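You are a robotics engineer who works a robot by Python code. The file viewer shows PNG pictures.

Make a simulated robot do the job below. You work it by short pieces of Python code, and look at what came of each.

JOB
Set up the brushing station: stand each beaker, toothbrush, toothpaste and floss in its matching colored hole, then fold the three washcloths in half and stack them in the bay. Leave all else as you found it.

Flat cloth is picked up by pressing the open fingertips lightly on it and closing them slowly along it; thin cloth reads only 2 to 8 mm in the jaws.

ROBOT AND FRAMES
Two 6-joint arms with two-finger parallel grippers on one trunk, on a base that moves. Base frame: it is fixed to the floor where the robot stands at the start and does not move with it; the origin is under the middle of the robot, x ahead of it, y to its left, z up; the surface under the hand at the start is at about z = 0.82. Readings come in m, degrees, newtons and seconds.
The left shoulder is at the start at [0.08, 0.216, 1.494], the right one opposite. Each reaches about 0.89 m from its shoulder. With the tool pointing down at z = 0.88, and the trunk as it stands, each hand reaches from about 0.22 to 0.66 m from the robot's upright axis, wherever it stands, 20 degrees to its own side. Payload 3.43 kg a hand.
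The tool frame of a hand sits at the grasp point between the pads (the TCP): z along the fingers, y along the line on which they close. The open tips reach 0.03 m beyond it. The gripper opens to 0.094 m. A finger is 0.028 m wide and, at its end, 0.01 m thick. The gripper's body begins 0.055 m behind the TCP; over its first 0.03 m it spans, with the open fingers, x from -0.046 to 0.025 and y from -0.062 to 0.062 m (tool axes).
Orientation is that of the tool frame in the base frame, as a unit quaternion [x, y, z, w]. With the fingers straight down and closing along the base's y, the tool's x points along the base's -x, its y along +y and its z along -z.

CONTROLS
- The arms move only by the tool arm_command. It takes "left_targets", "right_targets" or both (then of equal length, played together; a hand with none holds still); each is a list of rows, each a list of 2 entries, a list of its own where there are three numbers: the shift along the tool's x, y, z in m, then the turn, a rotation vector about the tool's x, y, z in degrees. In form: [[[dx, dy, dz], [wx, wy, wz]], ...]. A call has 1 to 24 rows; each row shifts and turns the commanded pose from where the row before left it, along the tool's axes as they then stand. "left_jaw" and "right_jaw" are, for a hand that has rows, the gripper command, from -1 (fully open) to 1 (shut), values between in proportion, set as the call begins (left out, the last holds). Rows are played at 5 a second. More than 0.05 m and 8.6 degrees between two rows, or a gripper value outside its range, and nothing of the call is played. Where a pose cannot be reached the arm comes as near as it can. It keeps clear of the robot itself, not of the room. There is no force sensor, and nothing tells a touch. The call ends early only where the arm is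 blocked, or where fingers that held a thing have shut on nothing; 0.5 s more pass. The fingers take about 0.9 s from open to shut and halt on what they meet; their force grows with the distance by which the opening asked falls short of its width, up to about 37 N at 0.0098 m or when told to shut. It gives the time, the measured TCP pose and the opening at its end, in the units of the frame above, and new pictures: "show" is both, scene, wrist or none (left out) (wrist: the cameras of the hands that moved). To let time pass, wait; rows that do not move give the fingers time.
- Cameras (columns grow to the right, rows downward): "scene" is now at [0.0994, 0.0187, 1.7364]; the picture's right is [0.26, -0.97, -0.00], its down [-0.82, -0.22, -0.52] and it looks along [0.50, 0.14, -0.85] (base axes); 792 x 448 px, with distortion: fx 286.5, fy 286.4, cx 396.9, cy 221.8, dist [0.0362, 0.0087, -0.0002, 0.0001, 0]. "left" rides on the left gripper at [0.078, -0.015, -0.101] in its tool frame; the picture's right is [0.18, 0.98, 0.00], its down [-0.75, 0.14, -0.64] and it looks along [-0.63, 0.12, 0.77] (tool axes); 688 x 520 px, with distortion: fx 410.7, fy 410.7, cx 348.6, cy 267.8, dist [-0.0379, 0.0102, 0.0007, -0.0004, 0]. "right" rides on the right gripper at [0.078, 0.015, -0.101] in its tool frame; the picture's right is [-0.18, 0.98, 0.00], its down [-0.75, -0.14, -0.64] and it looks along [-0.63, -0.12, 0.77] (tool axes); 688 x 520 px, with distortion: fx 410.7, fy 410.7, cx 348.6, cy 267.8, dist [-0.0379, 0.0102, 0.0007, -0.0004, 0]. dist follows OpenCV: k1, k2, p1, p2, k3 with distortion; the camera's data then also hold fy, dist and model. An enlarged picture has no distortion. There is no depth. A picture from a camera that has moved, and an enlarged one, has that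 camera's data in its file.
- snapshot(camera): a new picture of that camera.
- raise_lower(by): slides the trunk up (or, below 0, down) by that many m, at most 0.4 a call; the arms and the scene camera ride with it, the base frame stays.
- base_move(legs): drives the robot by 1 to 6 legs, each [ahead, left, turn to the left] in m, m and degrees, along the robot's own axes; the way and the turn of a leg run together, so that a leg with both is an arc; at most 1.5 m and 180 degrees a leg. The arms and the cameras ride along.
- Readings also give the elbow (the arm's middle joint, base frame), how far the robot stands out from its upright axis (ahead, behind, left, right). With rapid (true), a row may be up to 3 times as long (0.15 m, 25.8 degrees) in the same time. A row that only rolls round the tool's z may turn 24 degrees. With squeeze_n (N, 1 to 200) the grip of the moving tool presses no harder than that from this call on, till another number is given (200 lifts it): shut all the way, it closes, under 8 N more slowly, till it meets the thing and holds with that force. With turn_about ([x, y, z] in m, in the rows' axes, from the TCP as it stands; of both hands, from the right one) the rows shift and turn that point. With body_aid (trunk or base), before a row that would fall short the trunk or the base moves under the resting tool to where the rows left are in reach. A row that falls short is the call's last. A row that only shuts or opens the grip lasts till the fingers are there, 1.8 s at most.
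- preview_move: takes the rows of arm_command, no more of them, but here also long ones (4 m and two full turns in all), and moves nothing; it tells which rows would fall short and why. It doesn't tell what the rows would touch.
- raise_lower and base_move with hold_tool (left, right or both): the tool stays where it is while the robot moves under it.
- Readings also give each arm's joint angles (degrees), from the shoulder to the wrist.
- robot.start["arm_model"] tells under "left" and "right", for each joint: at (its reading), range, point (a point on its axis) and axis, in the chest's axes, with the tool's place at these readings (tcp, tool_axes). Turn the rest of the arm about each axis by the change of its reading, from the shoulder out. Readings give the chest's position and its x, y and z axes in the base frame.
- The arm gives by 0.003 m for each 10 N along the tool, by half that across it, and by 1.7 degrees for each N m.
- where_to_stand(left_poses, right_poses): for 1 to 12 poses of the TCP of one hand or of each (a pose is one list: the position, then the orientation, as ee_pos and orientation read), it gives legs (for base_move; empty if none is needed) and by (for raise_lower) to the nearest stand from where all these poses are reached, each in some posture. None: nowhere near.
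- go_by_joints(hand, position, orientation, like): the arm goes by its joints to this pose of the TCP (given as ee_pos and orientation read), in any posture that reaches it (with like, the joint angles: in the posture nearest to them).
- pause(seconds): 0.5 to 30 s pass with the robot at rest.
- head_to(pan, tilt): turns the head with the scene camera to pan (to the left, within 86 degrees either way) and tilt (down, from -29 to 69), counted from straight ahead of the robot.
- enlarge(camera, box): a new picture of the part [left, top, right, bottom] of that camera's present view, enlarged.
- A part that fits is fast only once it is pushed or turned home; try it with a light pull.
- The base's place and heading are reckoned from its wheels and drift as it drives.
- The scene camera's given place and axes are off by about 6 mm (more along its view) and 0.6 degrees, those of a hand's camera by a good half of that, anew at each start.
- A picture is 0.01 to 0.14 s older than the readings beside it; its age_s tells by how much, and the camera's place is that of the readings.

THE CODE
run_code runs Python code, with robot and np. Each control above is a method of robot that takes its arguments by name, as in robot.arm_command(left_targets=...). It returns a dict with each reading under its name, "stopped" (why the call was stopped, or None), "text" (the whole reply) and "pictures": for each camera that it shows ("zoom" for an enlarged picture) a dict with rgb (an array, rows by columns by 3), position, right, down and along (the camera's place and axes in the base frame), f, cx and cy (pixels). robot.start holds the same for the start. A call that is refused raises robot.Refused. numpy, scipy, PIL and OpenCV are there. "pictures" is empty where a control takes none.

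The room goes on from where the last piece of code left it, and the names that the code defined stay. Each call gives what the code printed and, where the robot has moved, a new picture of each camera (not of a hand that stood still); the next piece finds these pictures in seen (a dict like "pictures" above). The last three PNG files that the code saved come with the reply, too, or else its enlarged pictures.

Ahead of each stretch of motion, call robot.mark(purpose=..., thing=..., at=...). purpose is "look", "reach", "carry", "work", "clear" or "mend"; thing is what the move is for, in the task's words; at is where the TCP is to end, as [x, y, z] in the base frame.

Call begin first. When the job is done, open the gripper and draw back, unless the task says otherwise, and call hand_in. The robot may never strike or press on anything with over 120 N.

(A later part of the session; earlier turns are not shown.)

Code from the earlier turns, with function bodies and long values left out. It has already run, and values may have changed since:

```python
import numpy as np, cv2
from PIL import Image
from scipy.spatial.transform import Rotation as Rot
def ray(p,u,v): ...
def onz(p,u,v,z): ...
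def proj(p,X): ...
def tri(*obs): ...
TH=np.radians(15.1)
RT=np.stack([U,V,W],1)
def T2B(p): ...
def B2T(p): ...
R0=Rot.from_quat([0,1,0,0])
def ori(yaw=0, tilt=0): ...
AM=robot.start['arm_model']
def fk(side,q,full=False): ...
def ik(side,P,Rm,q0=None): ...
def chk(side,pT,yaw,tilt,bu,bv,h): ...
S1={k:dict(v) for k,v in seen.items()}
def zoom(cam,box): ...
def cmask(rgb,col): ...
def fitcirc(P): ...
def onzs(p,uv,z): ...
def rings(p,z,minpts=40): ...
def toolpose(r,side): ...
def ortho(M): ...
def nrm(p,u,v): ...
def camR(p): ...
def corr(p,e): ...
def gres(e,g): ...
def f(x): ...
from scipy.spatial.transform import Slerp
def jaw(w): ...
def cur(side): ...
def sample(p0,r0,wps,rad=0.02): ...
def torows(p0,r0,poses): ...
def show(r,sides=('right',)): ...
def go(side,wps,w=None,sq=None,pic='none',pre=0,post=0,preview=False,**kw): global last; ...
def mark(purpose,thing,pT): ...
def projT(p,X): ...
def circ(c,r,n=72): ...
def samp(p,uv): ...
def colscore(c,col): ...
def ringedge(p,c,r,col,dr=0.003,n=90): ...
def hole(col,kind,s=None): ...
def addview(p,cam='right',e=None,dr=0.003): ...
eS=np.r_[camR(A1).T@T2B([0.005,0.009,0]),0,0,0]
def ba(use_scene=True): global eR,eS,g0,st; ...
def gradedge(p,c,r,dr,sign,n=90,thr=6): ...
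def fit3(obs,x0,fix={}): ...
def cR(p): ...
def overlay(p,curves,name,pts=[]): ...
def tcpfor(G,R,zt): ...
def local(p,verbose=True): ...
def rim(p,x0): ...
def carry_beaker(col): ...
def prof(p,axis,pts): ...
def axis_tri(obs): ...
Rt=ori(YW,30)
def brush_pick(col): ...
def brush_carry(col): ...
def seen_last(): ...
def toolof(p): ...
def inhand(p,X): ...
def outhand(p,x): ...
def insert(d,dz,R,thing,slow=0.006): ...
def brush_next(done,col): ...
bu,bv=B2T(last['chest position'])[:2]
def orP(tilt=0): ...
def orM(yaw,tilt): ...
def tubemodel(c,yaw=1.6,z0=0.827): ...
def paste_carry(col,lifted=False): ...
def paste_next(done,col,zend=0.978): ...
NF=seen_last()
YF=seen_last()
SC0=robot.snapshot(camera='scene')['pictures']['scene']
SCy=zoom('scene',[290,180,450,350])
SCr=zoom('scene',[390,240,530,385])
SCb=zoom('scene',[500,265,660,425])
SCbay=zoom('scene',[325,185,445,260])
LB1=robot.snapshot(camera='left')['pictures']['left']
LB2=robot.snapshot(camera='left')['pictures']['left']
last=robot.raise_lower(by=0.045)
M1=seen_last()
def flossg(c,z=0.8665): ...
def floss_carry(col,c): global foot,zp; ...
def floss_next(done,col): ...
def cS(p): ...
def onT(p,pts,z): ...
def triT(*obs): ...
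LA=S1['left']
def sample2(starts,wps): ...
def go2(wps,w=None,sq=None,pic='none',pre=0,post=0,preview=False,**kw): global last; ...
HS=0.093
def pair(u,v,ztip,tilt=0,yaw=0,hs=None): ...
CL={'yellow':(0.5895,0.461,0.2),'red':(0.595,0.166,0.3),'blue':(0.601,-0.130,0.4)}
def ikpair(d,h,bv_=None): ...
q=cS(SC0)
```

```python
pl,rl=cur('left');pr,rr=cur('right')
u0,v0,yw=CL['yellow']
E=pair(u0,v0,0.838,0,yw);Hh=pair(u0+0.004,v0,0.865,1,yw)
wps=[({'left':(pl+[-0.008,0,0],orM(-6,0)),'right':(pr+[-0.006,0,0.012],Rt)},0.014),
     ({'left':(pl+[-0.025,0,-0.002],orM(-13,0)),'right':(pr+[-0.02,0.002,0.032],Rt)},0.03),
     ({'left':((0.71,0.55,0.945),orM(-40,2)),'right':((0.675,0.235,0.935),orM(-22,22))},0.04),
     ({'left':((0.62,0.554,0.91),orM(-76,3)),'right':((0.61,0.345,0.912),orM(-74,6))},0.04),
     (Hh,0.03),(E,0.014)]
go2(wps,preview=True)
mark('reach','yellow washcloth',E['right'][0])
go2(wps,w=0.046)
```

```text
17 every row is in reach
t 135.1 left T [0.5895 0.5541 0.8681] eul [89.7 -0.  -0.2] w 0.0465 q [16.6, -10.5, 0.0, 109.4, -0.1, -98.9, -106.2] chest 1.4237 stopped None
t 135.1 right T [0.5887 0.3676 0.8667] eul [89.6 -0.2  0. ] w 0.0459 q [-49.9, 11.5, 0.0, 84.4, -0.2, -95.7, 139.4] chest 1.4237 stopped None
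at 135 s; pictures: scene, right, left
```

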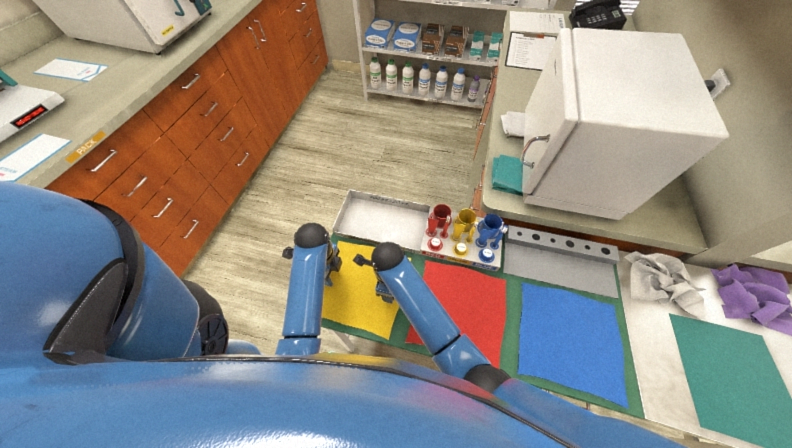

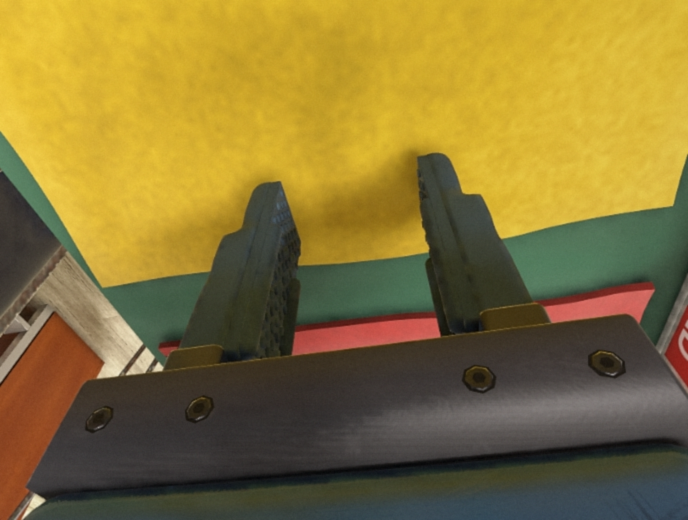

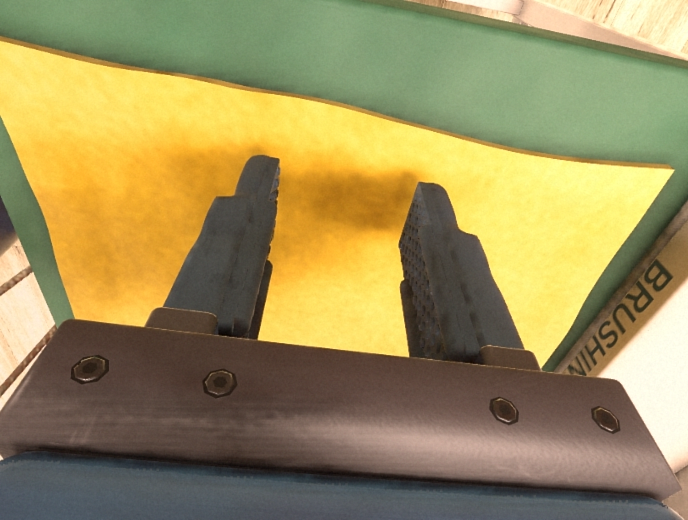

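```python
PR=seen_last();PL=robot.snapshot(camera='left')['pictures']['left']
print(triT((cR(PR),103,287),(cS(SCy),445,419)),triT((cR(PR),673,206),(cS(SCy),503,206),(cR(M1),149,65)))
print(triT((cR(PR),654,289),(cS(SCr),290,64),(cR(M1),197,152)))
for z in (0.822,0.8245,0.827): print(z,onT(cR(PR),[(103,287),(673,206),(654,289),(650,282)],z),onT(PL,[(672,168)],z))
Zk=zoom('right',[570,170,688,330]);Zl=zoom('left',[500,110,688,260])
```

```text
(array([0.4627, 0.3369, 0.8252]), [0.0011, 0.0011]) (array([0.7144, 0.3365, 0.8254]), [0.0008, 0.0007, 0.0002])
(array([0.7194, 0.2893, 0.8256]), [0.0009, 0.0005, 0.0008])
0.822 [[0.459  0.3354]
 [0.7165 0.3335]
 [0.7227 0.284 ]
 [0.7193 0.2894]] [[0.713 0.587]]
0.8245 [[0.4614 0.3373]
 [0.7144 0.3355]
 [0.7205 0.2868]
 [0.7172 0.2921]] [[0.7106 0.5878]]
0.827 [[0.4639 0.3392]
 [0.7124 0.3374]
 [0.7184 0.2896]
 [0.7151 0.2948]] [[0.7083 0.5885]]
at 135 s; pictures: 205_zoom.png, 206_zoom.png
```

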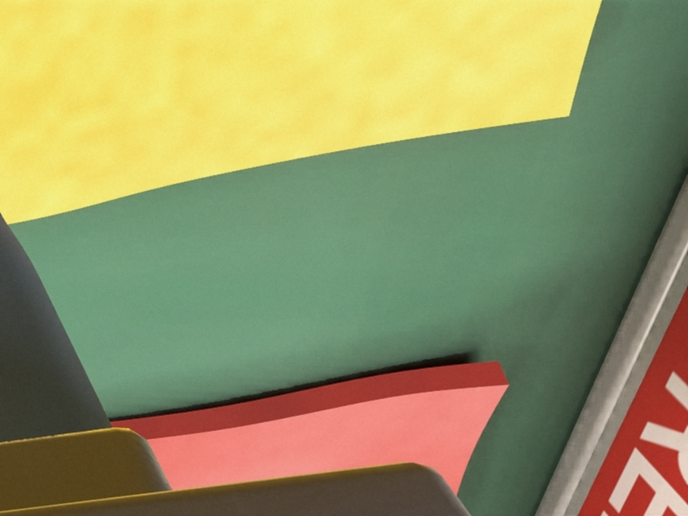

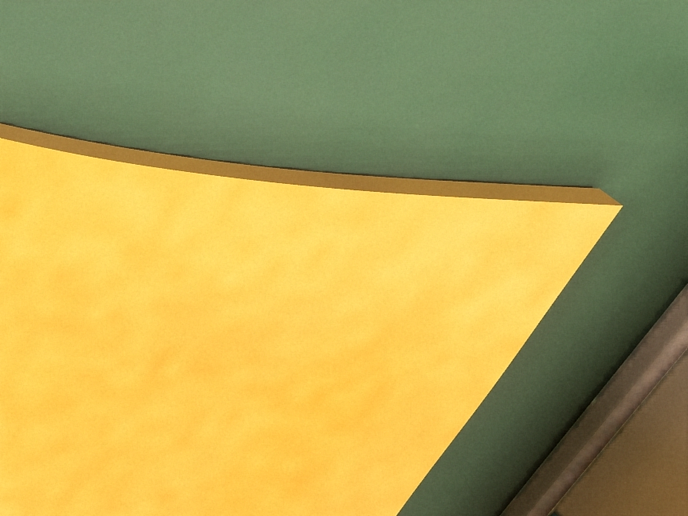

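```python
E=pair(0.5895,0.461,0.8228,0,0.2);Hh=pair(0.5895,0.461,0.828,0,0.2)
mark('work','yellow washcloth',E['right'][0])
go2([(Hh,0.009),(E,0.003)])
go2([],w=0,sq=7,post=3)
```

```text
t 136.5 left T [0.5888 0.5539 0.8537] eul [89.7 -0.1 -0.1] w 0.0465 q [16.6, -10.6, 0.0, 106.9, -0.1, -96.2, -106.2] chest 1.4238 stopped None
t 136.5 right T [0.5898 0.3682 0.8541] eul [90.  -0.  -0.2] w 0.0459 q [-49.6, 12.0, 0.0, 81.4, 0.1, -93.4, 139.5] chest 1.4238 stopped None
t 140.4 left T [0.5888 0.5535 0.8539] eul [89.7 -0.1  0.1] w 0.0112 q [16.7, -10.6, 0.0, 106.9, 0.2, -96.2, -106.2] chest 1.4237 stopped None
t 140.4 right T [0.5904 0.3681 0.8544] eul [89.6  0.1 -0.2] w 0.0053 q [-49.5, 12.1, 0.0, 81.4, 0.2, -93.5, 139.0] chest 1.4237 stopped None
at 140 s; pictures: scene, right, left
```

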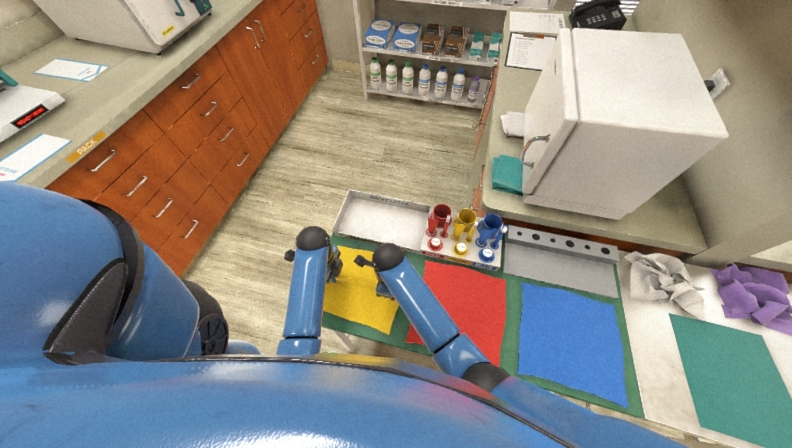

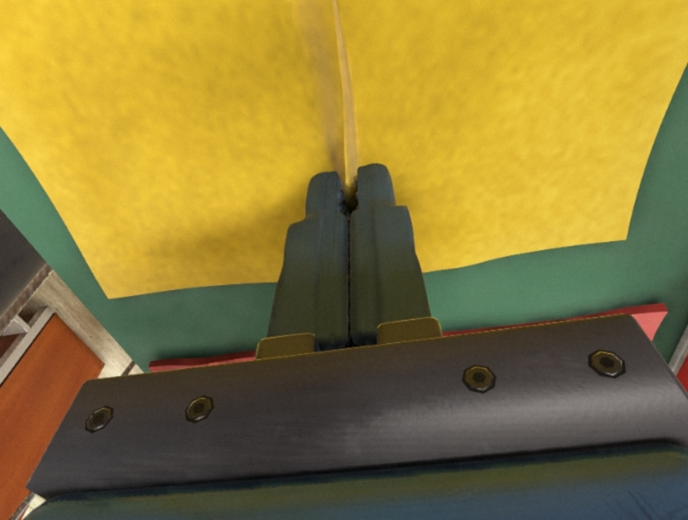

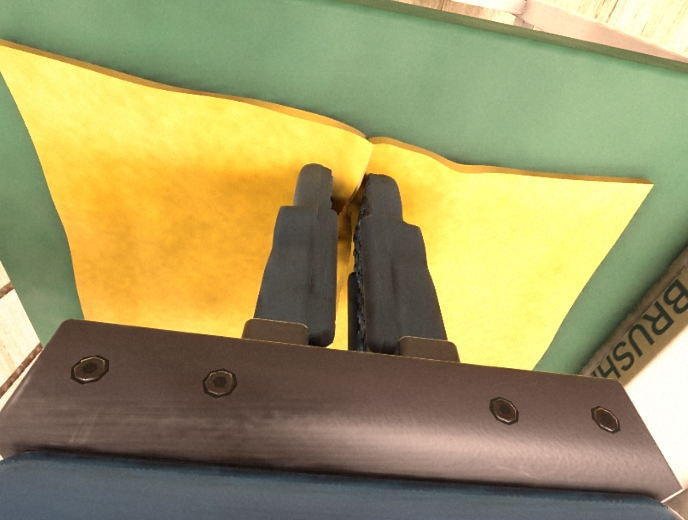

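```python
PR=seen_last();PL=robot.snapshot(camera='left')['pictures']['left']
print(onT(cR(PR),[(108,298),(627,239)],0.8255),onT(PL,[(653,184),(0,46)],0.8255))
Zk=zoom('right',[270,60,430,230]);Zl=zoom('left',[270,100,470,260]);Zs=zoom('scene',[300,215,440,345])
```

```text
[[0.4734 0.341 ]
 [0.6909 0.3342]] [[0.6933 0.5851]
 [0.4805 0.5893]]
at 140 s; pictures: 212_zoom.png, 213_zoom.png, 214_zoom.png
```

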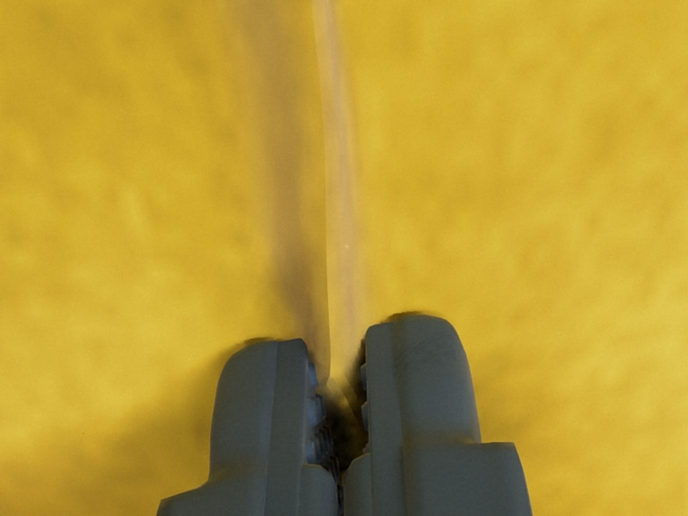

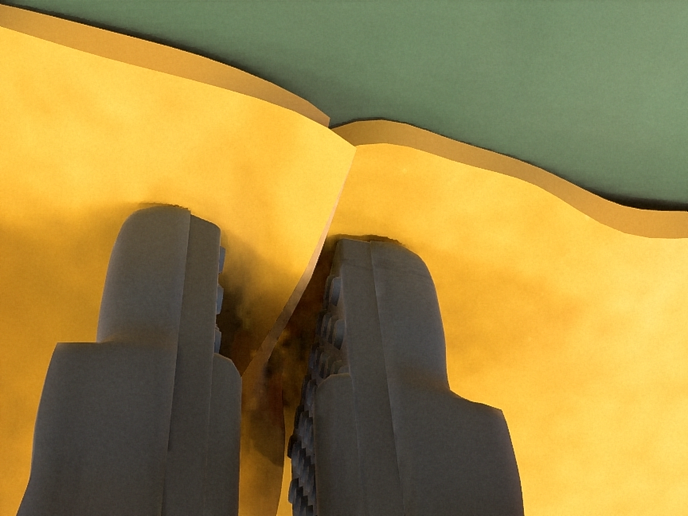

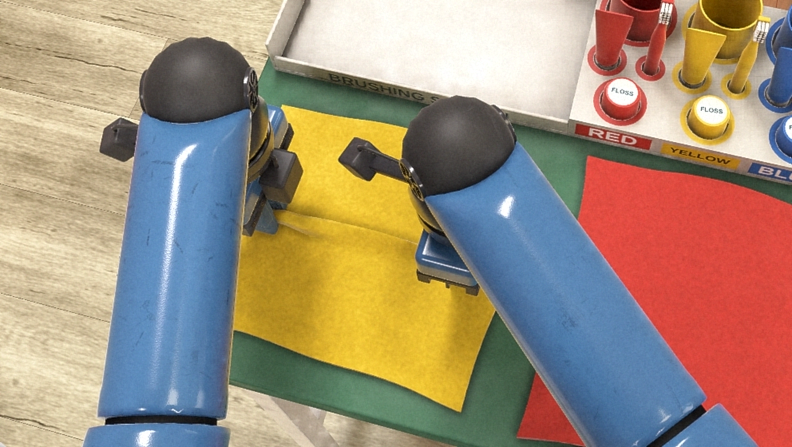

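```python
E=pair(0.60,0.461,0.965,10,0.2)
mark('work','yellow washcloth',E['right'][0])
go2([(pair(0.5895,0.461,0.83,0,0.2),0.006),(pair(0.5895,0.461,0.87,0,0.2),0.016),(pair(0.592,0.461,0.93,4,0.2),0.022),(E,0.018)],w=0,sq=20,pre=1)
Zs=zoom('scene',[280,190,450,345])
```

```text
t 143.0 left T [0.5946 0.5539 0.9931] eul [89.8 -9.8  0.1] w 0.0049 q [18.6, -10.3, 0.0, 131.9, 3.5, -112.2, -106.7] chest 1.4237 stopped None
t 143.0 right T [0.5943 0.3681 0.9936] eul [ 89.9 -10.1   0.1] w 0.0046 q [-53.0, 12.4, 0.0, 105.9, -8.6, -112.0, 139.2] chest 1.4237 stopped None
at 144 s; pictures: scene, right, left, 216_zoom.png
```

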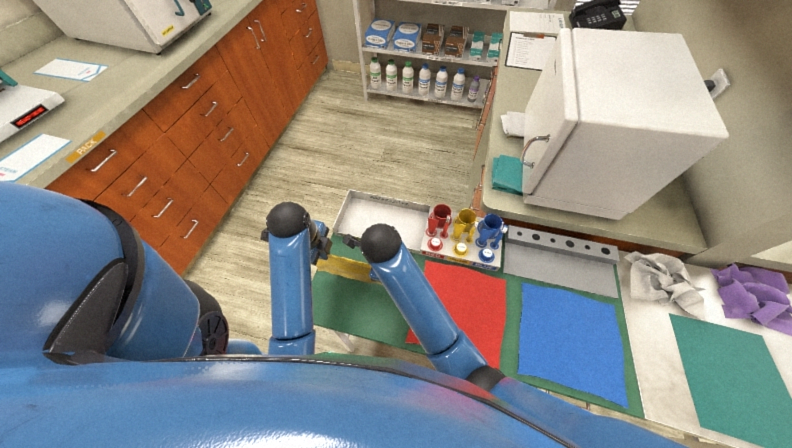

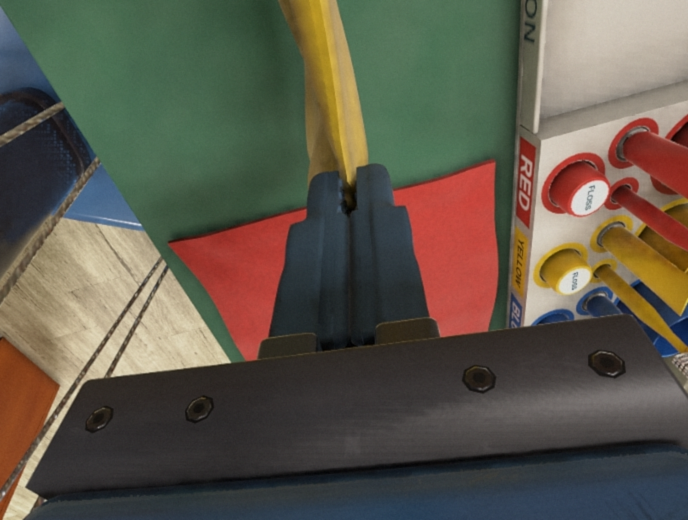

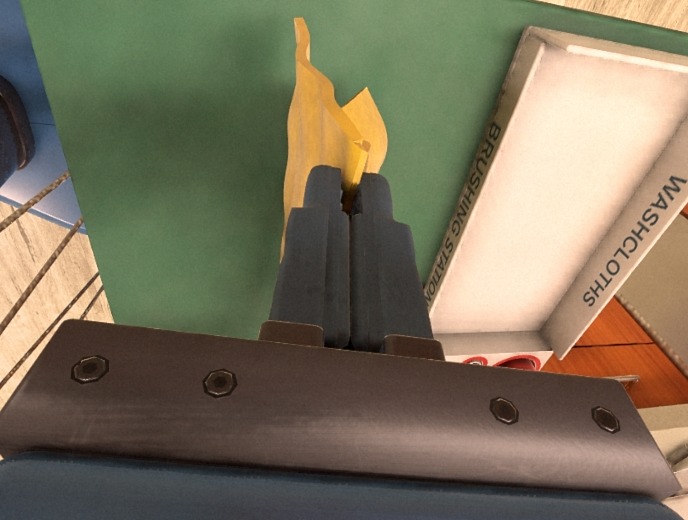

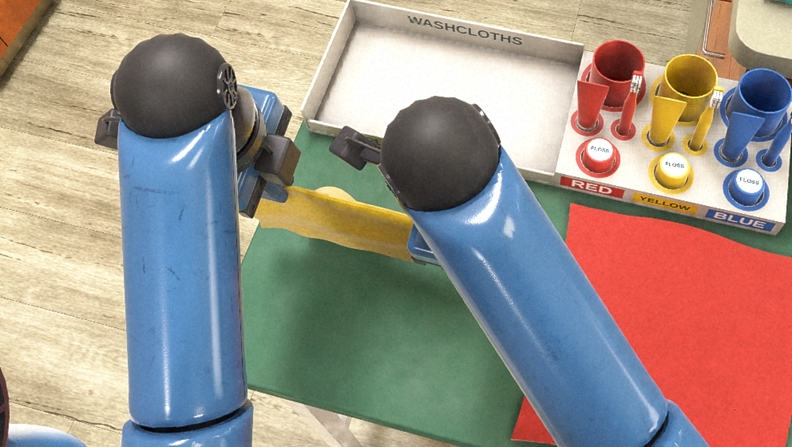

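```python
Zl=zoom('left',[220,0,460,270]);Zk=zoom('right',[220,0,460,230]);Zs=zoom('scene',[305,235,395,300])
PL=robot.snapshot(camera='left')['pictures']['left']
for nm,uv in (('near corner',(300,18)),('far corner',(365,88)),('fold end',(362,142))):
    print(nm,[onzs(PL,[uv],z)[0] for z in (0.85,0.87,0.96,0.98)])
```

```text
near corner [array([0.5859, 0.5938, 0.85  ]), array([0.584, 0.597, 0.87 ]), array([0.5752, 0.6118, 0.96  ]), array([0.5732, 0.615 , 0.98  ])]
far corner [array([0.6269, 0.5643, 0.85  ]), array([0.6216, 0.57  , 0.87  ]), array([0.5973, 0.5959, 0.96  ]), array([0.5919, 0.6016, 0.98  ])]
fold end [array([0.6322, 0.5317, 0.85  ]), array([0.6264, 0.5402, 0.87  ]), array([0.6002, 0.5783, 0.96  ]), array([0.5943, 0.5867, 0.98  ])]
at 145 s; pictures: 218_zoom.png, 219_zoom.png, 220_zoom.png
```

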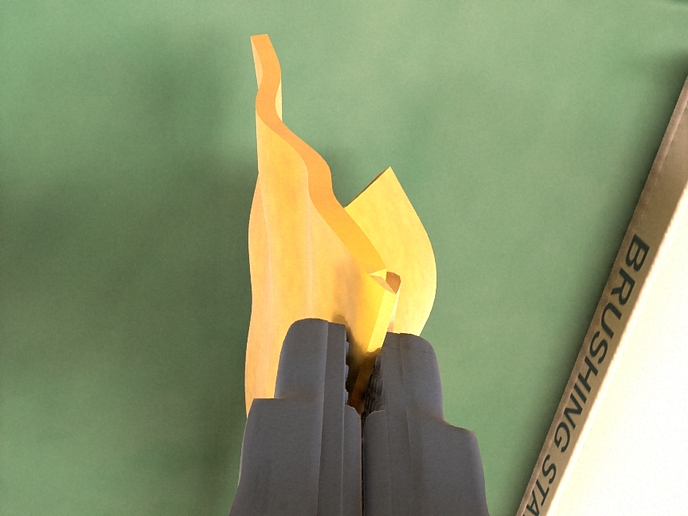

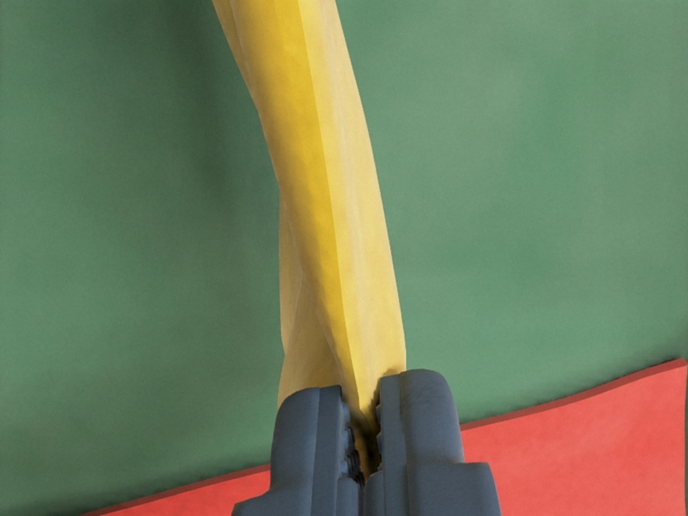

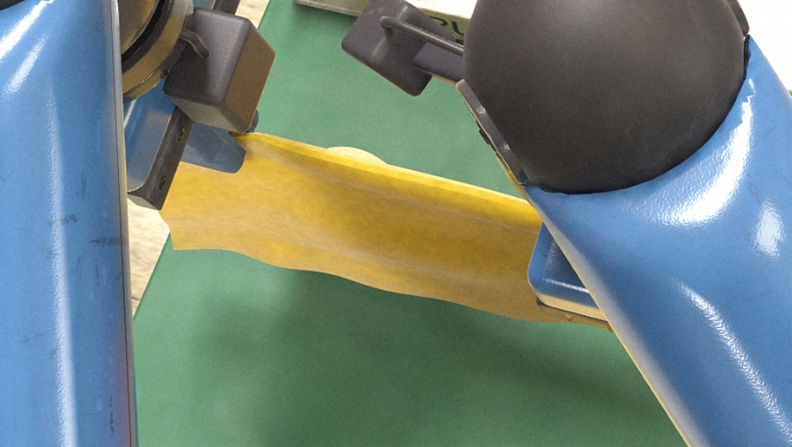

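```python
print('near-left corner',triT((cS(Zs),173,249),(Zl,260,36)))
BY=1.3
E=pair(0.87,0.4615,0.965,30,BY)
wps=[(pair(0.63,0.461,0.972,13,0.4),0.022),(pair(0.80,0.4615,0.974,26,1.1),0.036),(pair(0.855,0.4615,0.968,29,BY),0.024),(E,0.012)]
go2(wps,preview=True)
mark('carry','yellow washcloth',pair(0.775,0.4615,0.842,38,BY)['right'][0])
go2(wps)
Zs=zoom('scene',[320,165,450,265])
```

```text
near-left corner (array([0.5838, 0.5944, 0.8563]), [0.0005, 0.0005])
10 every row is in reach
t 147.7 left T [0.8524 0.5535 0.9915] eul [ 88.8 -30.1  -0.6] w 0.0049 q [10.4, 16.2, 0.0, 95.4, 4.6, -81.9, -98.6] chest 1.4237 stopped None
t 147.7 right T [0.8571 0.3677 0.9922] eul [ 88.8 -29.9  -0.7] w 0.0045 q [-36.3, 33.7, 0.0, 67.8, -17.0, -76.9, 125.4] chest 1.4237 stopped None
at 148 s; pictures: scene, right, left, 224_zoom.png
```

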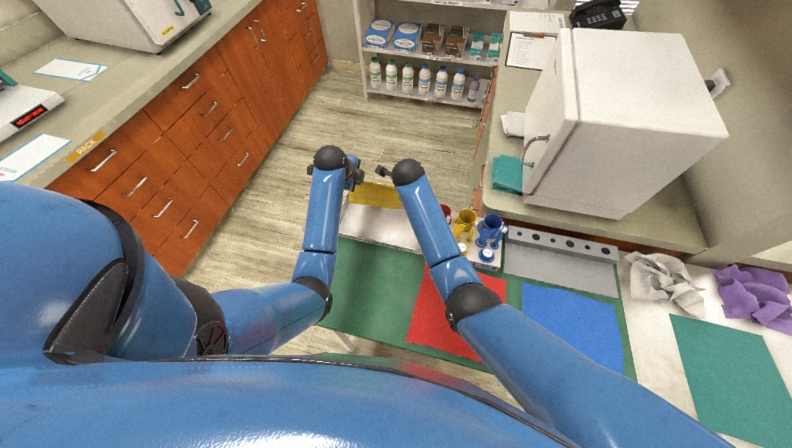

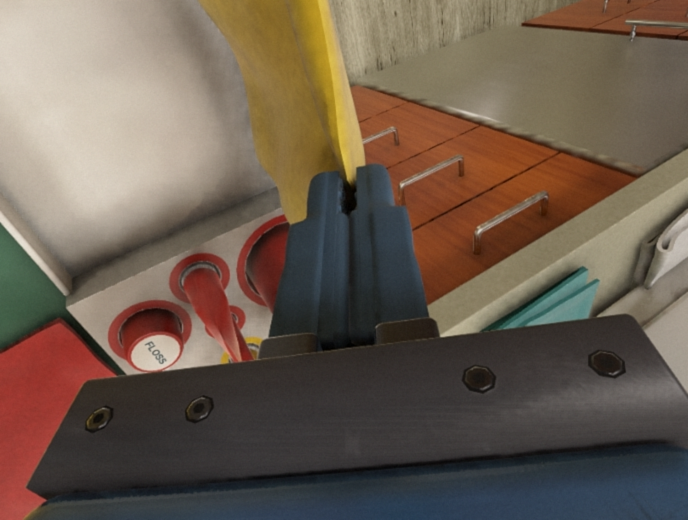

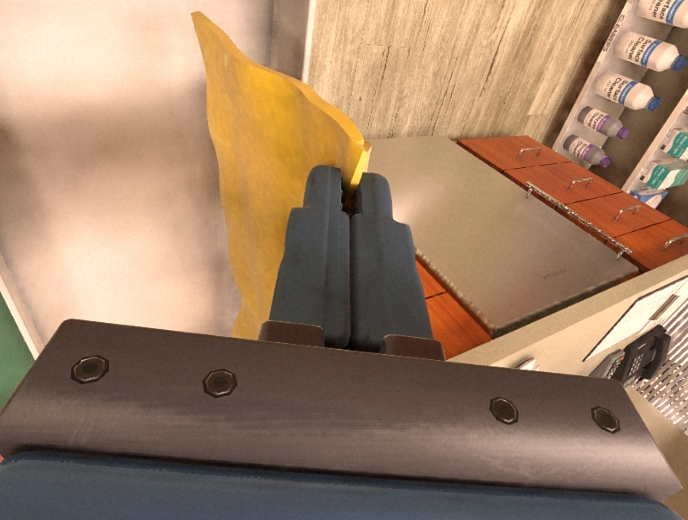

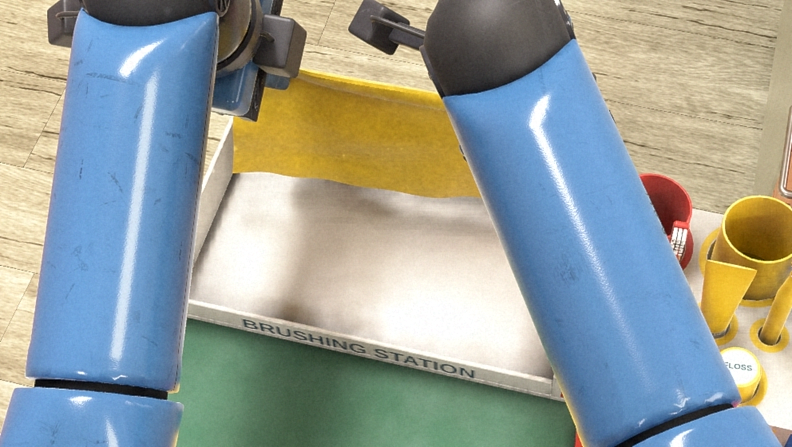

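```python
PR=seen_last();PL=robot.snapshot(camera='left')['pictures']['left']
print('near-left',triT((cS(Zs),233,173),(PL,192,13)))
print('front wall',triT((cR(PR),67,293),(cR(M1),196,114)),triT((cR(PR),67,293),(cS(SCbay),603,393)))
VB=0.459
def laypath(dz,uend=0.773,vb=VB):
    return [(pair(0.902,vb,0.950+dz,30,BY),0.016),(pair(0.897,vb,0.936+dz,30,BY),0.012),(pair(0.878,vb,0.919+dz,30,BY),0.014),(pair(0.845,vb,0.893+dz,31,BY),0.016),(pair(0.81,vb,0.866+dz,32,BY),0.016),(pair(uend+0.011,vb,0.848+dz,32,BY),0.013),(pair(uend,vb,0.843+dz,32,BY),0.007)]
go2(laypath(0),preview=True)
go2(laypath(0))
Zs=zoom('scene',[320,175,450,265])
```

```text
near-left (array([0.8394, 0.5916, 0.8608]), [0.0014, 0.0014])
front wall (array([0.7381, 0.3169, 0.8476]), [0.0009, 0.0009]) (array([0.7379, 0.3144, 0.8431]), [0.0006, 0.0006])
15 every row is in reach
t 151.6 left T [0.7553 0.5516 0.8684] eul [ 88.4 -31.9  -1.1] w 0.0049 q [13.0, -1.9, 0.0, 95.3, 6.7, -62.2, -103.1] chest 1.4237 stopped None
t 151.6 right T [0.7602 0.3649 0.8671] eul [ 88.4 -32.2  -0.8] w 0.0045 q [-43.5, 19.1, 0.0, 68.1, -23.5, -64.1, 138.1] chest 1.4237 stopped None
at 152 s; pictures: scene, right, left, 230_zoom.png
```

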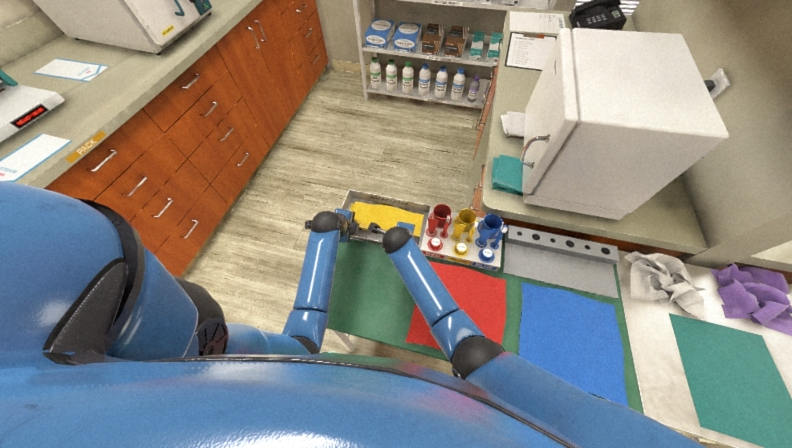

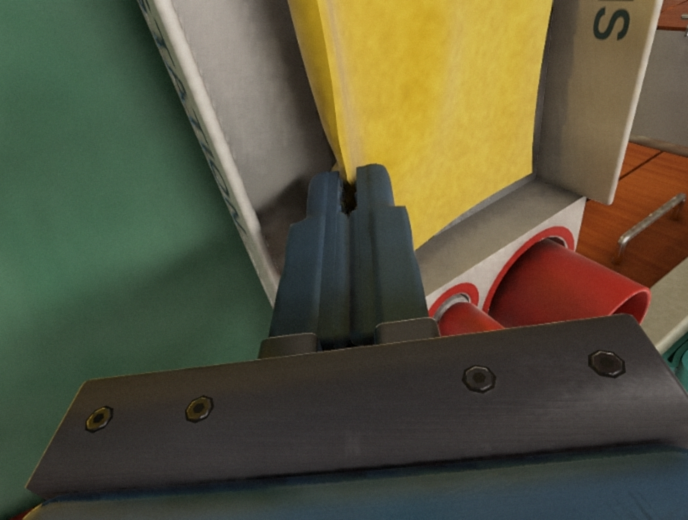

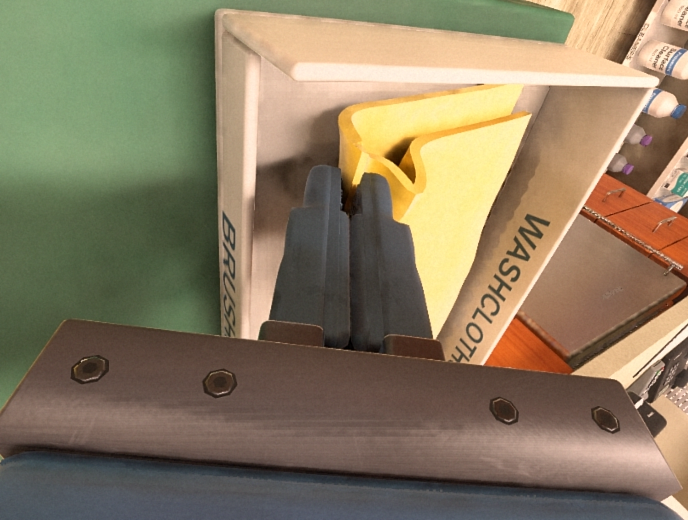

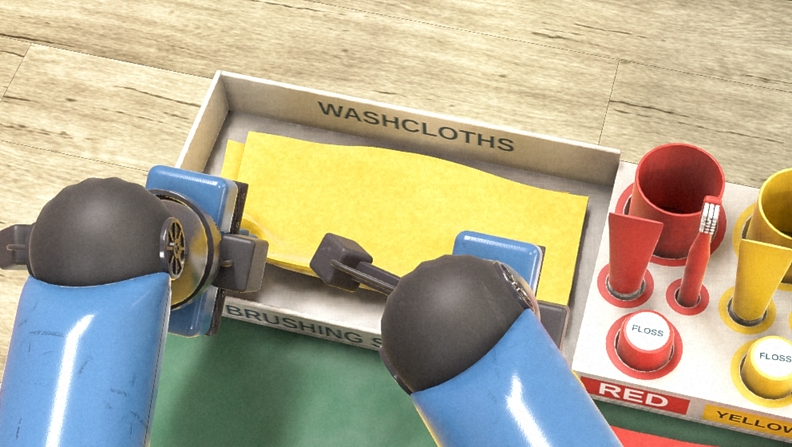

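```python
PR=seen_last();PL=robot.snapshot(camera='left')['pictures']['left']
print('top L',triT((cS(Zs),248,132),(PL,531,114)),'bottom L',triT((cS(Zs),228,140),(PL,524,84)))
print('top R',triT((cS(Zs),588,196),(cR(PR),532,173)))
print('edge',onT(cS(Zs),[(248,132),(320,143),(400,148),(470,168),(530,186),(588,196),(570,305),(300,270),(250,255)],0.833))
Zl=zoom('left',[290,60,560,270])
```

```text
top L (array([0.8741, 0.583 , 0.8326]), [0.0002, 0.0002]) bottom L (array([0.8655, 0.5955, 0.8285]), [0.0005, 0.0005])
top R (array([0.8805, 0.3328, 0.837 ]), [0.0008, 0.0008])
edge [[0.8736 0.5827]
 [0.878  0.5293]
 [0.8889 0.4725]
 [0.8853 0.4196]
 [0.8815 0.3748]
 [0.884  0.3335]
 [0.7954 0.3259]
 [0.7736 0.5088]
 [0.7759 0.5457]]
at 152 s; pictures: 234_zoom.png
```

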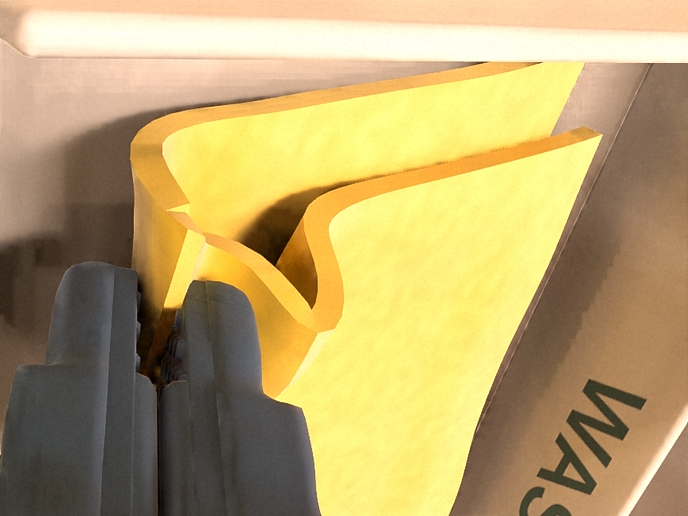

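```python
pl,rl=cur('left');pr,rr=cur('right')
go2([({'left':(pl+[-0.012,0,0.009],rl),'right':(pr+[-0.007,0,0.005],rr)},0.006)])
Zl=zoom('left',[290,60,560,270])
pl,rl=cur('left');pr,rr=cur('right')
mark('clear','yellow washcloth',pr+[-0.04,0,0.05])
go2([],w=0.016,post=1)
Zl2=zoom('left',[290,60,560,270])
```

```text
t 152.5 left T [0.7437 0.552  0.8777] eul [ 88.4 -31.9  -1.1] w 0.0049 q [13.5, -3.7, 0.0, 98.9, 6.9, -64.0, -103.5] chest 1.4237 stopped None
t 152.5 right T [0.7535 0.3654 0.8728] eul [ 88.4 -32.2  -0.8] w 0.0045 q [-44.1, 18.0, 0.0, 70.7, -23.4, -65.8, 138.0] chest 1.4237 stopped None
t 153.3 left T [0.7439 0.5525 0.8774] eul [ 88.4 -31.9  -1.1] w 0.016 q [13.6, -3.7, 0.0, 98.9, 7.0, -64.0, -103.6] chest 1.4237 stopped None
t 153.3 right T [0.7528 0.364  0.8722] eul [ 88.4 -32.2  -0.8] w 0.0155 q [-44.1, 17.8, 0.0, 71.0, -23.3, -65.8, 137.9] chest 1.4237 stopped None
at 153 s; pictures: scene, right, left, 236_zoom.png, 238_zoom.png
```

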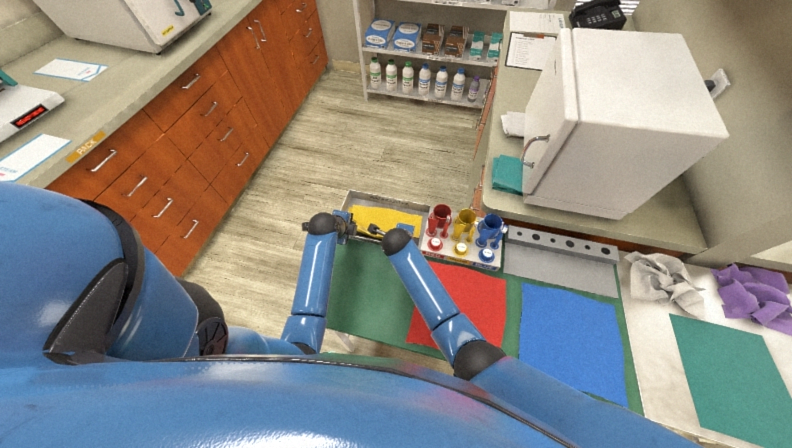

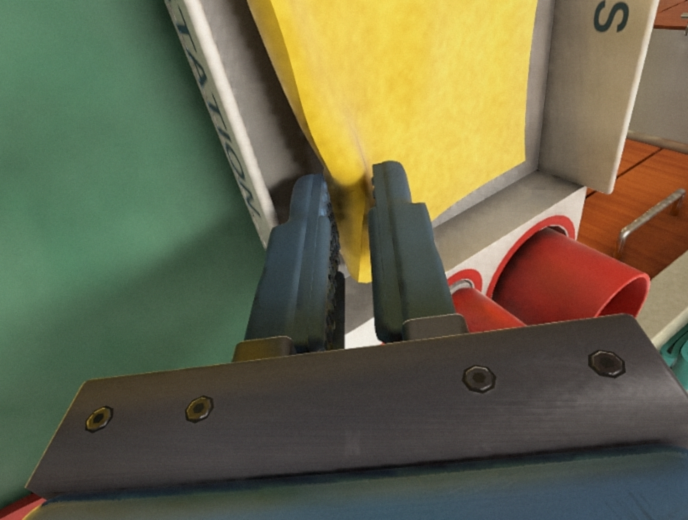

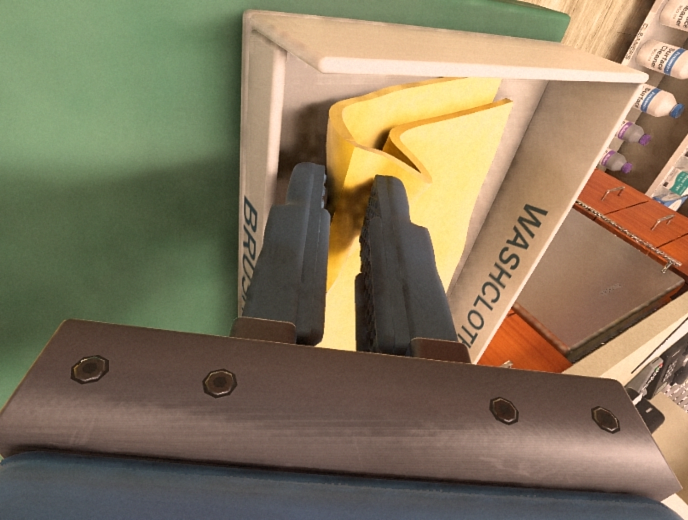

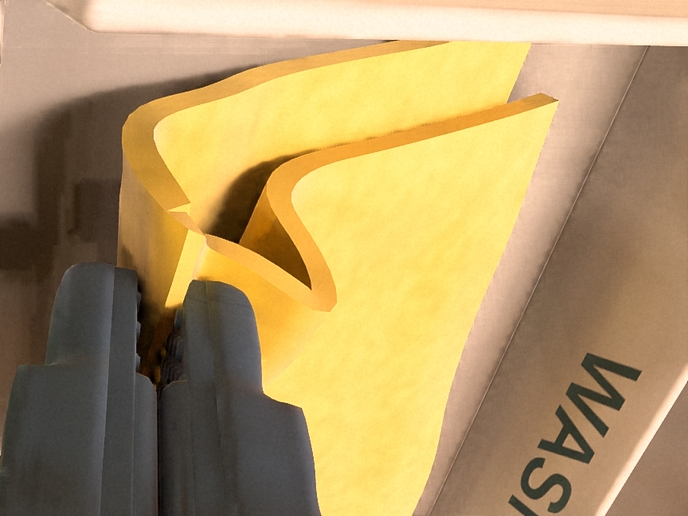

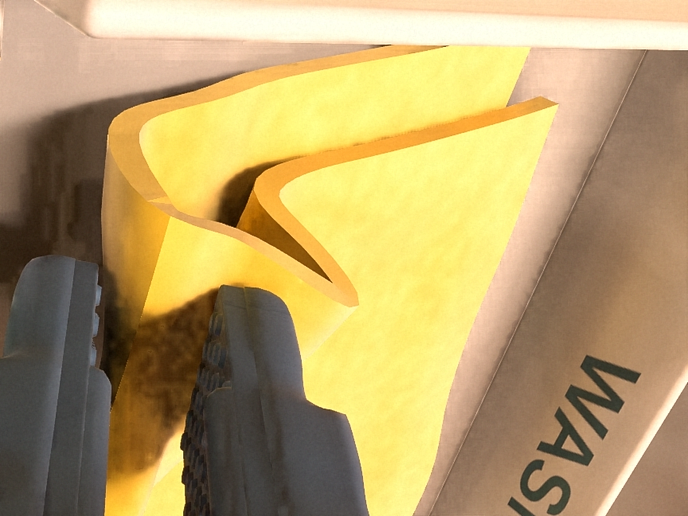

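```python
pl,rl=cur('left');pr,rr=cur('right');ax=B2T(rl.apply([0,0,-1]))
go2([({'left':(pl+0.012*ax,rl),'right':(pr+0.012*ax,rr)},0.008),({'left':(pl+0.045*ax+[-0.004,0,0],rl),'right':(pr+0.045*ax+[-0.004,0,0],rr)},0.018),({'left':(pl+0.06*ax+[-0.03,-0.006,0],orP(26)),'right':(pr+0.06*ax+[-0.03,-0.006,0],orP(26))},0.025)])
Zs=zoom('scene',[320,175,450,265]);Zl=zoom('left',[330,0,688,300]);Zk=zoom('right',[330,0,688,300])
```

```text
t 154.9 left T [0.6817 0.5453 0.9284] eul [ 88.6 -26.   -0. ] w 0.016 q [14.9, -9.9, 0.0, 116.0, 6.6, -80.9, -102.9] chest 1.4237 stopped None
t 154.9 right T [0.6916 0.3579 0.9234] eul [ 88.4 -25.7  -0.1] w 0.0155 q [-47.5, 12.1, 0.0, 90.1, -18.6, -84.4, 134.6] chest 1.4237 stopped None
at 155 s; pictures: scene, right, left, 241_zoom.png, 242_zoom.png, 243_zoom.png
```

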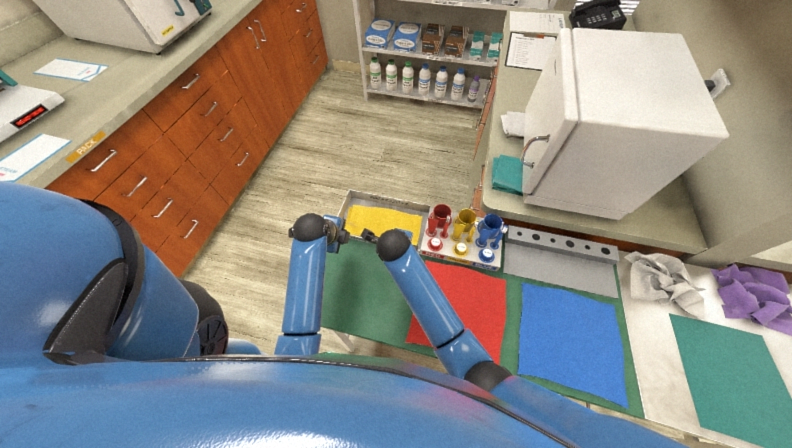

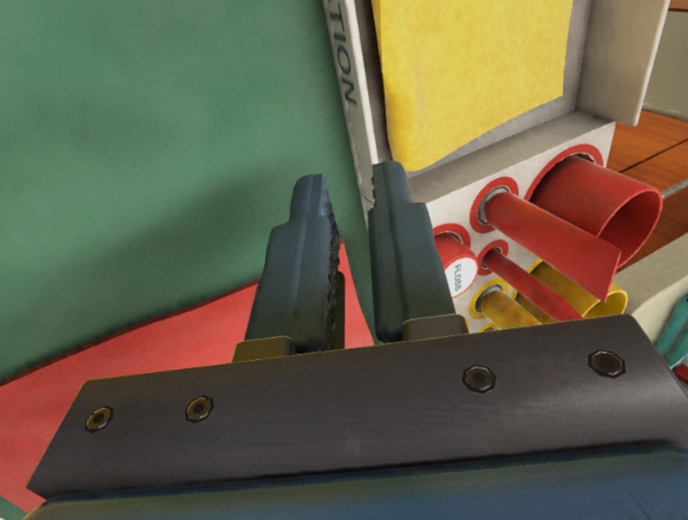

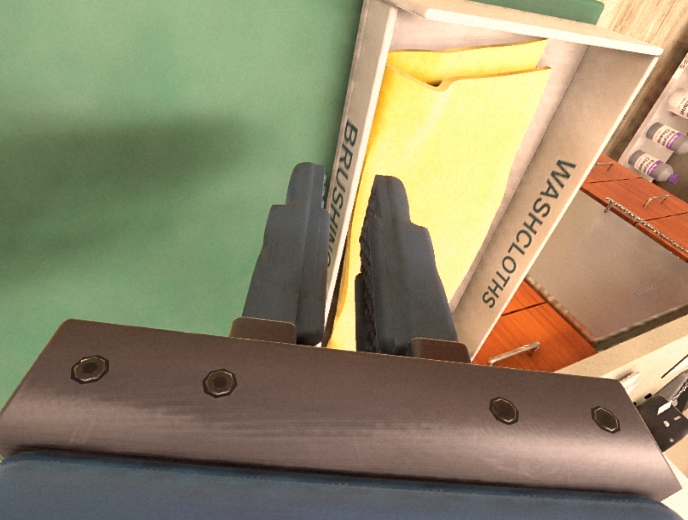

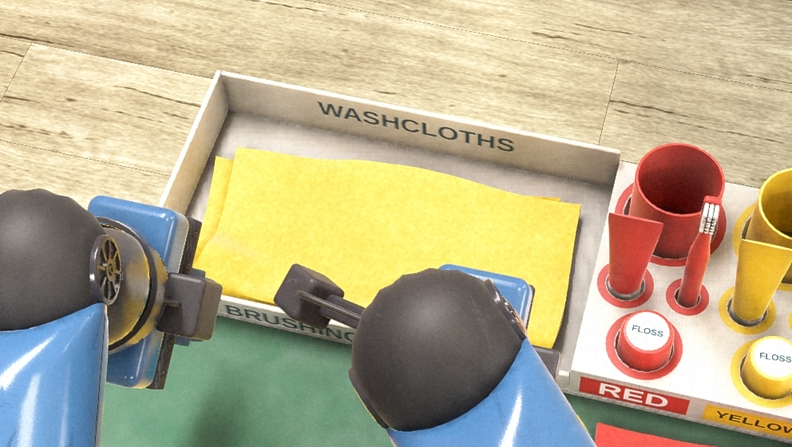

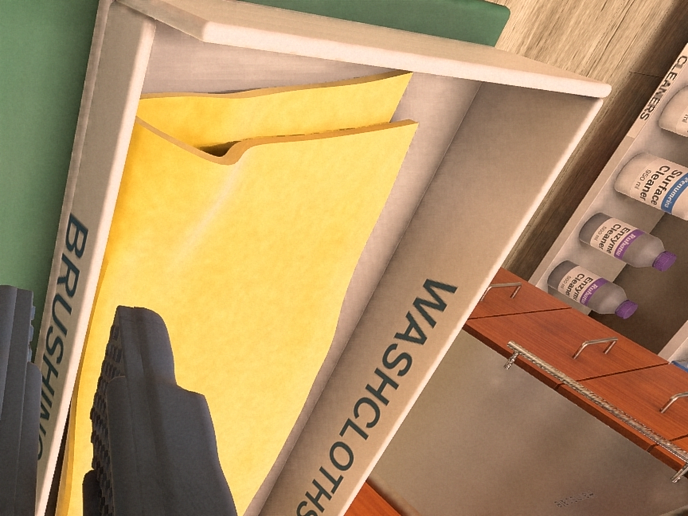

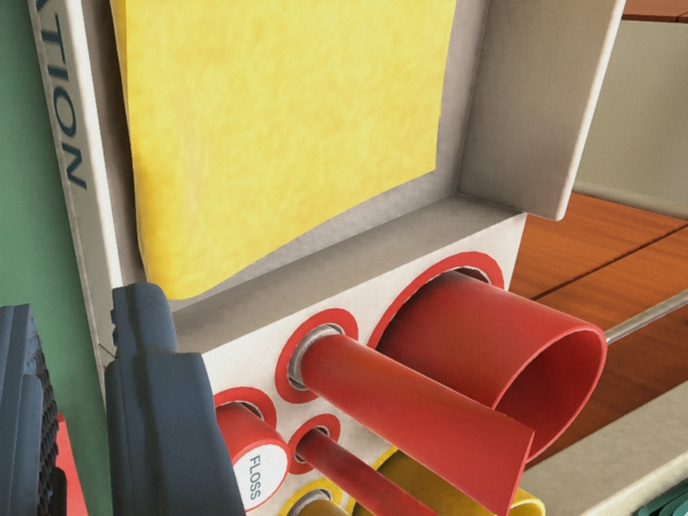

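```python
print('top L',onT(cS(Zs),[(238,147),(581,204),(554,349),(196,264)],0.834),'bottom',onT(cS(Zs),[(216,156),(560,197)],0.829))
u0,v0,yw=0.595,0.166,0.25
wps=[(pair(0.655,0.40,0.897,17,0.8),0.036),(pair(0.605,0.22,0.875,4,0.4),0.045),(pair(u0+0.001,v0+0.008,0.853,0,yw),0.03),(pair(u0,v0,0.836,0,yw),0.012)]
go2(wps,preview=True)
mark('reach','red washcloth',pair(u0,v0,0.823,0,yw)['right'][0])
go2(wps,w=0.046)
```

```text
top L [[0.8587 0.5846]
 [0.8756 0.3367]
 [0.7602 0.3284]
 [0.7591 0.5783]] bottom [[0.8503 0.599 ]
 [0.8808 0.3526]]
10 every row is in reach
t 157.4 left T [0.595  0.2586 0.8668] eul [89.6 -0.2  0. ] w 0.0459 q [-36.9, -0.4, 0.0, 99.0, -0.1, -98.4, -52.7] chest 1.4237 stopped None
t 157.4 right T [0.5947 0.073  0.8664] eul [89.7 -0.2  0.1] w 0.0465 q [-6.8, -11.2, 0.0, 109.8, -0.1, -98.3, 96.4] chest 1.4237 stopped None
at 157 s; pictures: scene, right, left
```

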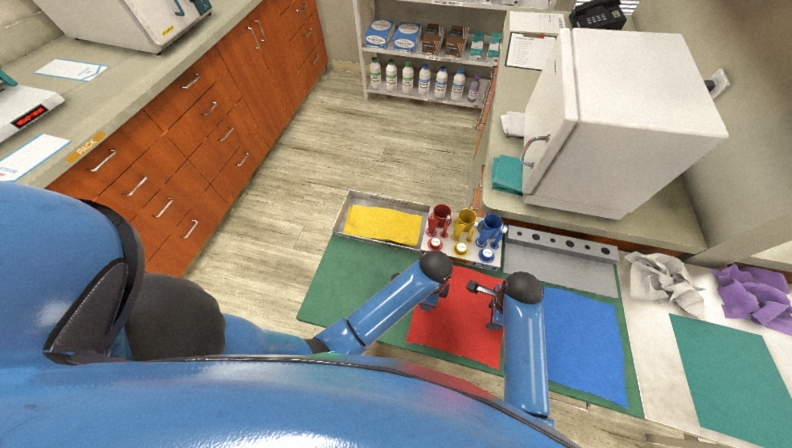

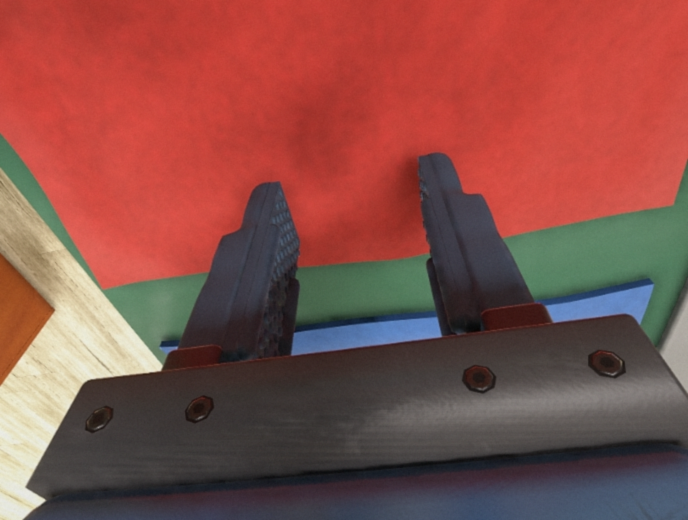

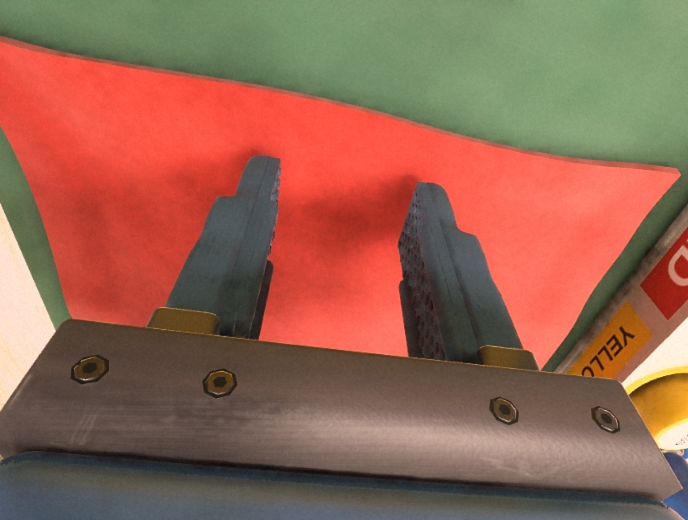

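```python
YB=zoom('scene',[325,180,445,260])
def pinch(col,u0,v0,yw,z=0.8225):
    E=pair(u0,v0,z,0,yw)
    mark('work',col+' washcloth',E['right'][0])
    go2([(pair(u0,v0,0.828,0,yw),0.009),(E,0.003)])
    go2([],w=0,sq=7,post=3)
pinch('red',u0,v0,yw)
Zk=zoom('right',[270,60,430,230]);Zl=zoom('left',[270,100,470,260])
```

```text
t 158.6 left T [0.5946 0.2585 0.8538] eul [90.1  0.2  0.1] w 0.0459 q [-36.7, -0.3, 0.0, 96.5, 0.3, -96.2, -53.3] chest 1.4238 stopped None
t 158.6 right T [0.5959 0.0729 0.854 ] eul [89.7 -0.3  0.2] w 0.0465 q [-6.7, -11.1, 0.0, 107.3, -0.2, -96.1, 96.3] chest 1.4238 stopped None
t 162.5 left T [0.5945 0.259  0.8539] eul [89.9  0.2  0.5] w 0.0053 q [-36.6, -0.4, 0.0, 96.6, 0.4, -96.2, -53.2] chest 1.4237 stopped None
t 162.5 right T [0.596  0.0737 0.8548] eul [89.7 -0.5  0.2] w 0.0069 q [-6.9, -11.2, 0.0, 107.6, -0.2, -96.0, 96.5] chest 1.4237 stopped None
at 163 s; pictures: scene, right, left, 248_zoom.png, 251_zoom.png, 252_zoom.png
```

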